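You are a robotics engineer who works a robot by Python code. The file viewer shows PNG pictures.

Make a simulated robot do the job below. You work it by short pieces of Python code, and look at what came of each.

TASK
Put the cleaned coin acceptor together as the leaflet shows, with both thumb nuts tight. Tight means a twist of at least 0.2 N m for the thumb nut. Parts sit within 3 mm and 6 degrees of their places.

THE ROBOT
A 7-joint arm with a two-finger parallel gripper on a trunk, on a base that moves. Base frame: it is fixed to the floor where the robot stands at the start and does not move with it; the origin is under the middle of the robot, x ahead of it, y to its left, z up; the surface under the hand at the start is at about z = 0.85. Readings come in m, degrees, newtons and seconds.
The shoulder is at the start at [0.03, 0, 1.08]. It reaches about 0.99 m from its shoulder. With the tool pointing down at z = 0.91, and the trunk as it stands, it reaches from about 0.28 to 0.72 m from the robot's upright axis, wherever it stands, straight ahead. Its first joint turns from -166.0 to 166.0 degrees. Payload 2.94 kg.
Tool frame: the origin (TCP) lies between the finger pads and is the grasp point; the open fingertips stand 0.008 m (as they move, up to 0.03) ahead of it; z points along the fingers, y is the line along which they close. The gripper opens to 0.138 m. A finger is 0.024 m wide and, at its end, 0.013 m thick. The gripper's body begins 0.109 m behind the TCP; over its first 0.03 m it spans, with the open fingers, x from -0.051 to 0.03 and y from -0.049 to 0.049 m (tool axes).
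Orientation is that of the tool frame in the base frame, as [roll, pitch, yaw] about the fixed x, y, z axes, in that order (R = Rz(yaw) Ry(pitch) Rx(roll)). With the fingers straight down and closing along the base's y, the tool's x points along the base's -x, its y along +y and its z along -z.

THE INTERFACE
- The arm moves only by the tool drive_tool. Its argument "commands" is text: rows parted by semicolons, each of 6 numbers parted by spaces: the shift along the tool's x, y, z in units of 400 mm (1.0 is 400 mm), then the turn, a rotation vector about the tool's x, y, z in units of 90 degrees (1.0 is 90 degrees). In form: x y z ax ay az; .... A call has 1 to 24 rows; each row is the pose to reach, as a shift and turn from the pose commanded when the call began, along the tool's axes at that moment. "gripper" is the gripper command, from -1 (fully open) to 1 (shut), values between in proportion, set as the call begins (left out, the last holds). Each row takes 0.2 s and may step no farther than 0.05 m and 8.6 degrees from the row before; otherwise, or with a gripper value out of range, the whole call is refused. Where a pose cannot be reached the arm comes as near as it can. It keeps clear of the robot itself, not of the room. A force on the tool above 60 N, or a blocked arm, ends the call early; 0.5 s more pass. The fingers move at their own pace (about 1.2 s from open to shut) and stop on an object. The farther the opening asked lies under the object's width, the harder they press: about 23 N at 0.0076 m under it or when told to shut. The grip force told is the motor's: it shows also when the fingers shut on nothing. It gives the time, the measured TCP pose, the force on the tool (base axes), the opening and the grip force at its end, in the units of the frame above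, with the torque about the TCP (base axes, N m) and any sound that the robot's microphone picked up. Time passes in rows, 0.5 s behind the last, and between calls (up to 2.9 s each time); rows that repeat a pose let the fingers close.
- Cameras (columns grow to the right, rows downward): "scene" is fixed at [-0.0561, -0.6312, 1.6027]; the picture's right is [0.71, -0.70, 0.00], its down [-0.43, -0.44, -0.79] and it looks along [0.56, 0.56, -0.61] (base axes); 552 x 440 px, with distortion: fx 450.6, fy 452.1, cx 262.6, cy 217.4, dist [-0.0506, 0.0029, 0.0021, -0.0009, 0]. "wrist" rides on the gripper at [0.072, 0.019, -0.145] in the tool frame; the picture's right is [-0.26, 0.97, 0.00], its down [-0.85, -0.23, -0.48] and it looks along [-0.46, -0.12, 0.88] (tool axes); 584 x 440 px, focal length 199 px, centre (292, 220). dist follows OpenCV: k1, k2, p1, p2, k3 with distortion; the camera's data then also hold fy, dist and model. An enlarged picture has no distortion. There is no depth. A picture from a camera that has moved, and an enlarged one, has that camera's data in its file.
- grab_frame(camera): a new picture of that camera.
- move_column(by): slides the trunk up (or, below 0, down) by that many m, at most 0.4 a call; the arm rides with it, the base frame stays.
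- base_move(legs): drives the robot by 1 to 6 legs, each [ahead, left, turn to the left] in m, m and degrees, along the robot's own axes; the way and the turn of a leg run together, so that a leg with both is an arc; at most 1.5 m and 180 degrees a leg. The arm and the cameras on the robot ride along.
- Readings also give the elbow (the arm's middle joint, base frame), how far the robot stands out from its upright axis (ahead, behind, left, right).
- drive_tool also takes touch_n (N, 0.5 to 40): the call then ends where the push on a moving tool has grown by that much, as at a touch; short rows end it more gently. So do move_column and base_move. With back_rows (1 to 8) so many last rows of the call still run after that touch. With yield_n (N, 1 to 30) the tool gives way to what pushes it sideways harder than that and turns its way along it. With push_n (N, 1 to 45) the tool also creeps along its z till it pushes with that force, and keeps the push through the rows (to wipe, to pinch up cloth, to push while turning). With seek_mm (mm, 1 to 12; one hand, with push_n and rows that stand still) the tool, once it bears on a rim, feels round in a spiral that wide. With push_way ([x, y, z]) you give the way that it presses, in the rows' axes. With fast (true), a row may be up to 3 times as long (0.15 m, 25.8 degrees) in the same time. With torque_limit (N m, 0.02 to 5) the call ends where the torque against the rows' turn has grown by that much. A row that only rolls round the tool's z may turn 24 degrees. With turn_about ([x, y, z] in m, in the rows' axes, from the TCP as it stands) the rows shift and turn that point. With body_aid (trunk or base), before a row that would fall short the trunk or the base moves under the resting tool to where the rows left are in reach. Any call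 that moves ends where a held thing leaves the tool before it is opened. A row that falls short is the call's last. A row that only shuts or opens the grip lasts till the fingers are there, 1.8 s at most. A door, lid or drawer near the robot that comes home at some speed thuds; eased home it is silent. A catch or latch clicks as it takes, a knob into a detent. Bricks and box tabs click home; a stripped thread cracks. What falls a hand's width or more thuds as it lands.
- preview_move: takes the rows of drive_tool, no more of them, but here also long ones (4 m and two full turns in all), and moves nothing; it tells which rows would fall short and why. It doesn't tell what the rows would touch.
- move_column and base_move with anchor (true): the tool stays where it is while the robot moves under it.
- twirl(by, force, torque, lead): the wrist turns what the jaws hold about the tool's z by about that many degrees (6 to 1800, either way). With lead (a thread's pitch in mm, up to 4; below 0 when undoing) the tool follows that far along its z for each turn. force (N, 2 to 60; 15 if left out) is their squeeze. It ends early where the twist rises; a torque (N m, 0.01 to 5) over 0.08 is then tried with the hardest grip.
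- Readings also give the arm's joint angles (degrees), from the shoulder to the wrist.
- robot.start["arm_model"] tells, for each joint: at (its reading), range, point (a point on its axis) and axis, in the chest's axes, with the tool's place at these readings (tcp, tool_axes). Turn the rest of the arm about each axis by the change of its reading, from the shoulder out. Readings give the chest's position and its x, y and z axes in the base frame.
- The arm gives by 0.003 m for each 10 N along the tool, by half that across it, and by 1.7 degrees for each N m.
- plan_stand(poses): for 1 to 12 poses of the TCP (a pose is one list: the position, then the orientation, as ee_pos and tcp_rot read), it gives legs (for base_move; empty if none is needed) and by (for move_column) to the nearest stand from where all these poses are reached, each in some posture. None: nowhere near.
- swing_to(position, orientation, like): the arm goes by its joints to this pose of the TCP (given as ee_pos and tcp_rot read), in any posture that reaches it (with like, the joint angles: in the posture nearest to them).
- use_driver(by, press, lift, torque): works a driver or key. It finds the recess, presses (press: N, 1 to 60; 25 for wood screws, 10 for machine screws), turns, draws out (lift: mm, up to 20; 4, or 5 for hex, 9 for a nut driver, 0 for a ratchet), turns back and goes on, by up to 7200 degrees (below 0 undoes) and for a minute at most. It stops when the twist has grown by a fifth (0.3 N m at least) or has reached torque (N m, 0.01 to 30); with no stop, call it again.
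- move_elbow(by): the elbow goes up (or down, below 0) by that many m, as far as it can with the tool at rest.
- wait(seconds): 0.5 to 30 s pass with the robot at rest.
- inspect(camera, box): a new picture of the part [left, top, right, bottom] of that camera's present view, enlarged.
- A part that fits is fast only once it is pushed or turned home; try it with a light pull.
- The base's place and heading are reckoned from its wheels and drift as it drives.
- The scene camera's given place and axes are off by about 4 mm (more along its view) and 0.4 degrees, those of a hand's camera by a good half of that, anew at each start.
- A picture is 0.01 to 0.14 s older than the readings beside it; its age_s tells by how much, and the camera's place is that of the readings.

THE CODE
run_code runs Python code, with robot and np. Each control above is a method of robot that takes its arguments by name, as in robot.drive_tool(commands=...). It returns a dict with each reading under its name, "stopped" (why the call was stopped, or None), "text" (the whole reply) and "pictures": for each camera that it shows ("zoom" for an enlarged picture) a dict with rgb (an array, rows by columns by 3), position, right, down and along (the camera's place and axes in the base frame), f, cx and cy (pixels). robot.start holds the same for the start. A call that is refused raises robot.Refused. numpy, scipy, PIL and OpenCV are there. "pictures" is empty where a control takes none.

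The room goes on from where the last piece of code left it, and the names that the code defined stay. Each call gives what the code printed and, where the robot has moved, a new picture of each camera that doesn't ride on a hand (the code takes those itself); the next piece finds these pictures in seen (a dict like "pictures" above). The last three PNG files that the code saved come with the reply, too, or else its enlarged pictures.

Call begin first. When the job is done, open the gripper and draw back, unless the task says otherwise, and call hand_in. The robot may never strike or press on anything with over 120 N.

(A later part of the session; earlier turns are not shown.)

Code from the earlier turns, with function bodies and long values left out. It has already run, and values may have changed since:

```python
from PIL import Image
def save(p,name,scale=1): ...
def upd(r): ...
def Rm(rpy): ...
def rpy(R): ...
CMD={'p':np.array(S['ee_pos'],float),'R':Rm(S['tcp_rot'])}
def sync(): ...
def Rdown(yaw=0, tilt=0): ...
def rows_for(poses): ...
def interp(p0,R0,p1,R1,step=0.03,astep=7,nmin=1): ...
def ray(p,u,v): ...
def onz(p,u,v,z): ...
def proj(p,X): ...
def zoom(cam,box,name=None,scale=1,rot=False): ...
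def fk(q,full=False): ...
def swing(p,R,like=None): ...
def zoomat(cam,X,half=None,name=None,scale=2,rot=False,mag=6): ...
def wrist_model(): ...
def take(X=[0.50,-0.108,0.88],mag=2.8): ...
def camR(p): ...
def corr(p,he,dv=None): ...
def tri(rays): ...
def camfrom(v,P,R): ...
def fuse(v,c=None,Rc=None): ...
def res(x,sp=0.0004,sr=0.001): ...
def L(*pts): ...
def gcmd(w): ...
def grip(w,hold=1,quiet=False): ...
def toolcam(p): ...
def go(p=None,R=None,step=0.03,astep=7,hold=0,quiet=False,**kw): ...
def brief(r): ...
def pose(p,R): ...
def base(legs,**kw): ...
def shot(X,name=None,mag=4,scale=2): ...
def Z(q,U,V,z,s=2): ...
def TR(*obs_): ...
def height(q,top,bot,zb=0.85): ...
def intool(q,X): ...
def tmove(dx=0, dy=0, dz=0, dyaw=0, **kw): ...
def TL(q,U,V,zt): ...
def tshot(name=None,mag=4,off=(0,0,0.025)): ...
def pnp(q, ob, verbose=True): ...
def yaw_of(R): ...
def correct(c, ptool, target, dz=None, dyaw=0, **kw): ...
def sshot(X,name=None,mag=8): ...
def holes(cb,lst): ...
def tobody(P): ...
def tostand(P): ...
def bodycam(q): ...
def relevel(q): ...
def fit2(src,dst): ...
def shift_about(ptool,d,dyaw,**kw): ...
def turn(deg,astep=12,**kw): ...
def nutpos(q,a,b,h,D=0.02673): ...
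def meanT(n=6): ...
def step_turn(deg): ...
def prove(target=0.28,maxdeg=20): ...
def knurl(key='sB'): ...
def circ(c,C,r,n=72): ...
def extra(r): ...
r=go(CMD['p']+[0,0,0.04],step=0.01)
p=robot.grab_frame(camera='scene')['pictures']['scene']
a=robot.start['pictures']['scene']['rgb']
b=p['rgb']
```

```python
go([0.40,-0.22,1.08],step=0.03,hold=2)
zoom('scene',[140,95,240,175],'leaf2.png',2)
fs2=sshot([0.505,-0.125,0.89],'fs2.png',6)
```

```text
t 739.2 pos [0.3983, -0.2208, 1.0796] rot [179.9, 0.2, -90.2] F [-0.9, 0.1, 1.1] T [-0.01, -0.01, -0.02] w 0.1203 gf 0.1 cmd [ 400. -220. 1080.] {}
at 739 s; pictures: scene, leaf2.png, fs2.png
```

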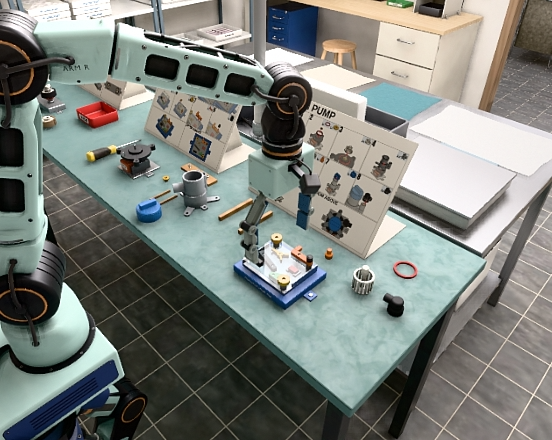

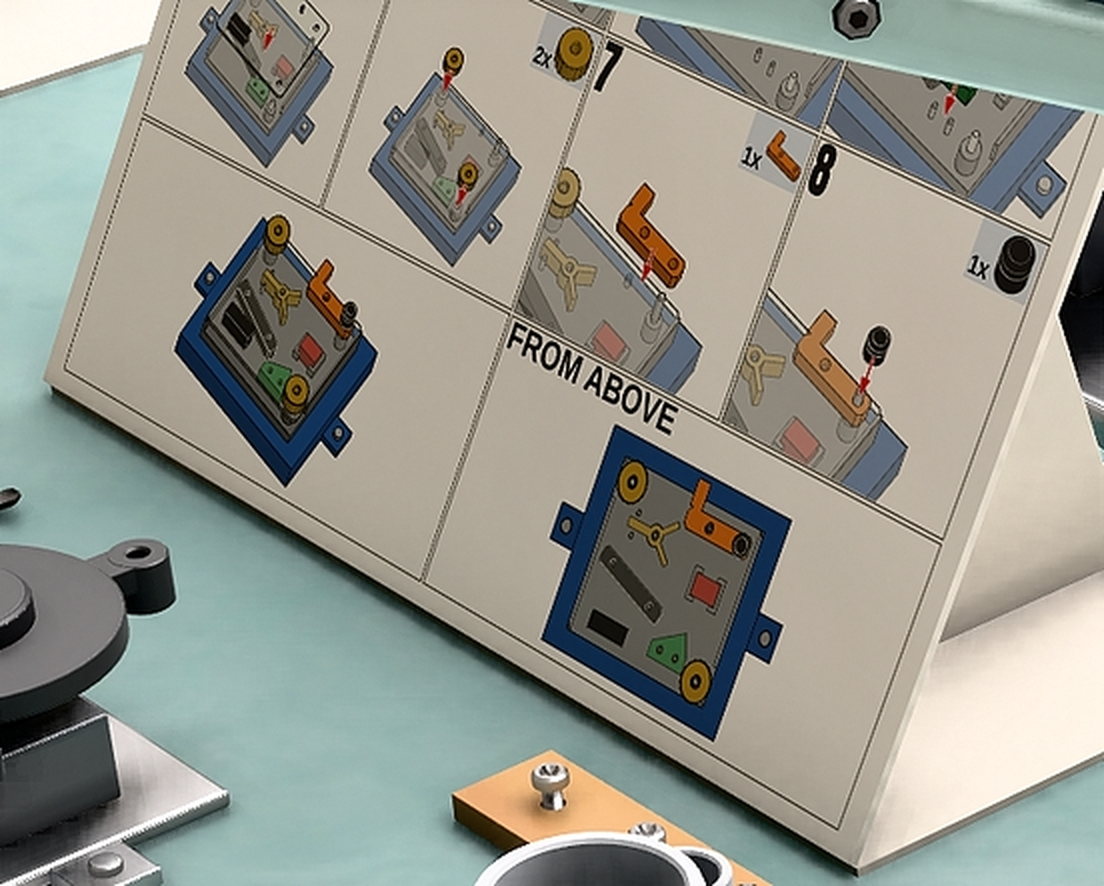

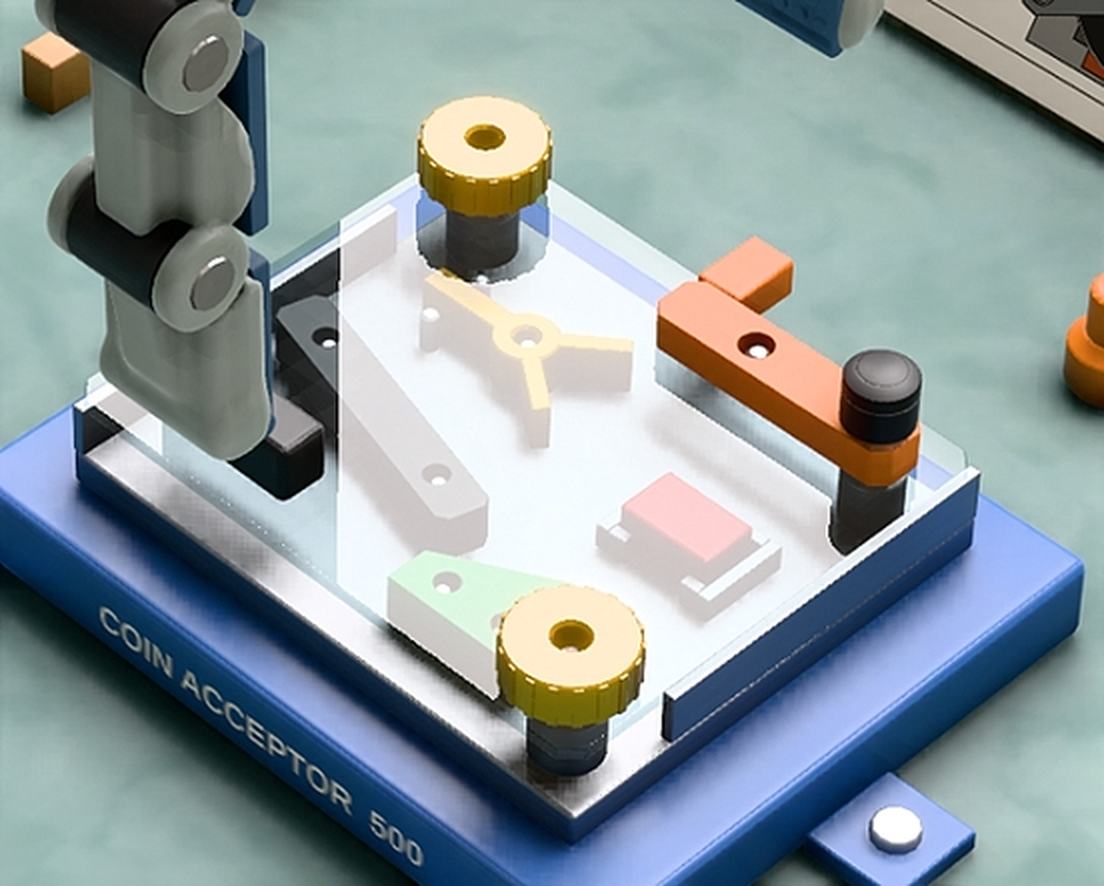

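Request:
hand_in()

```text
Handed in.
```

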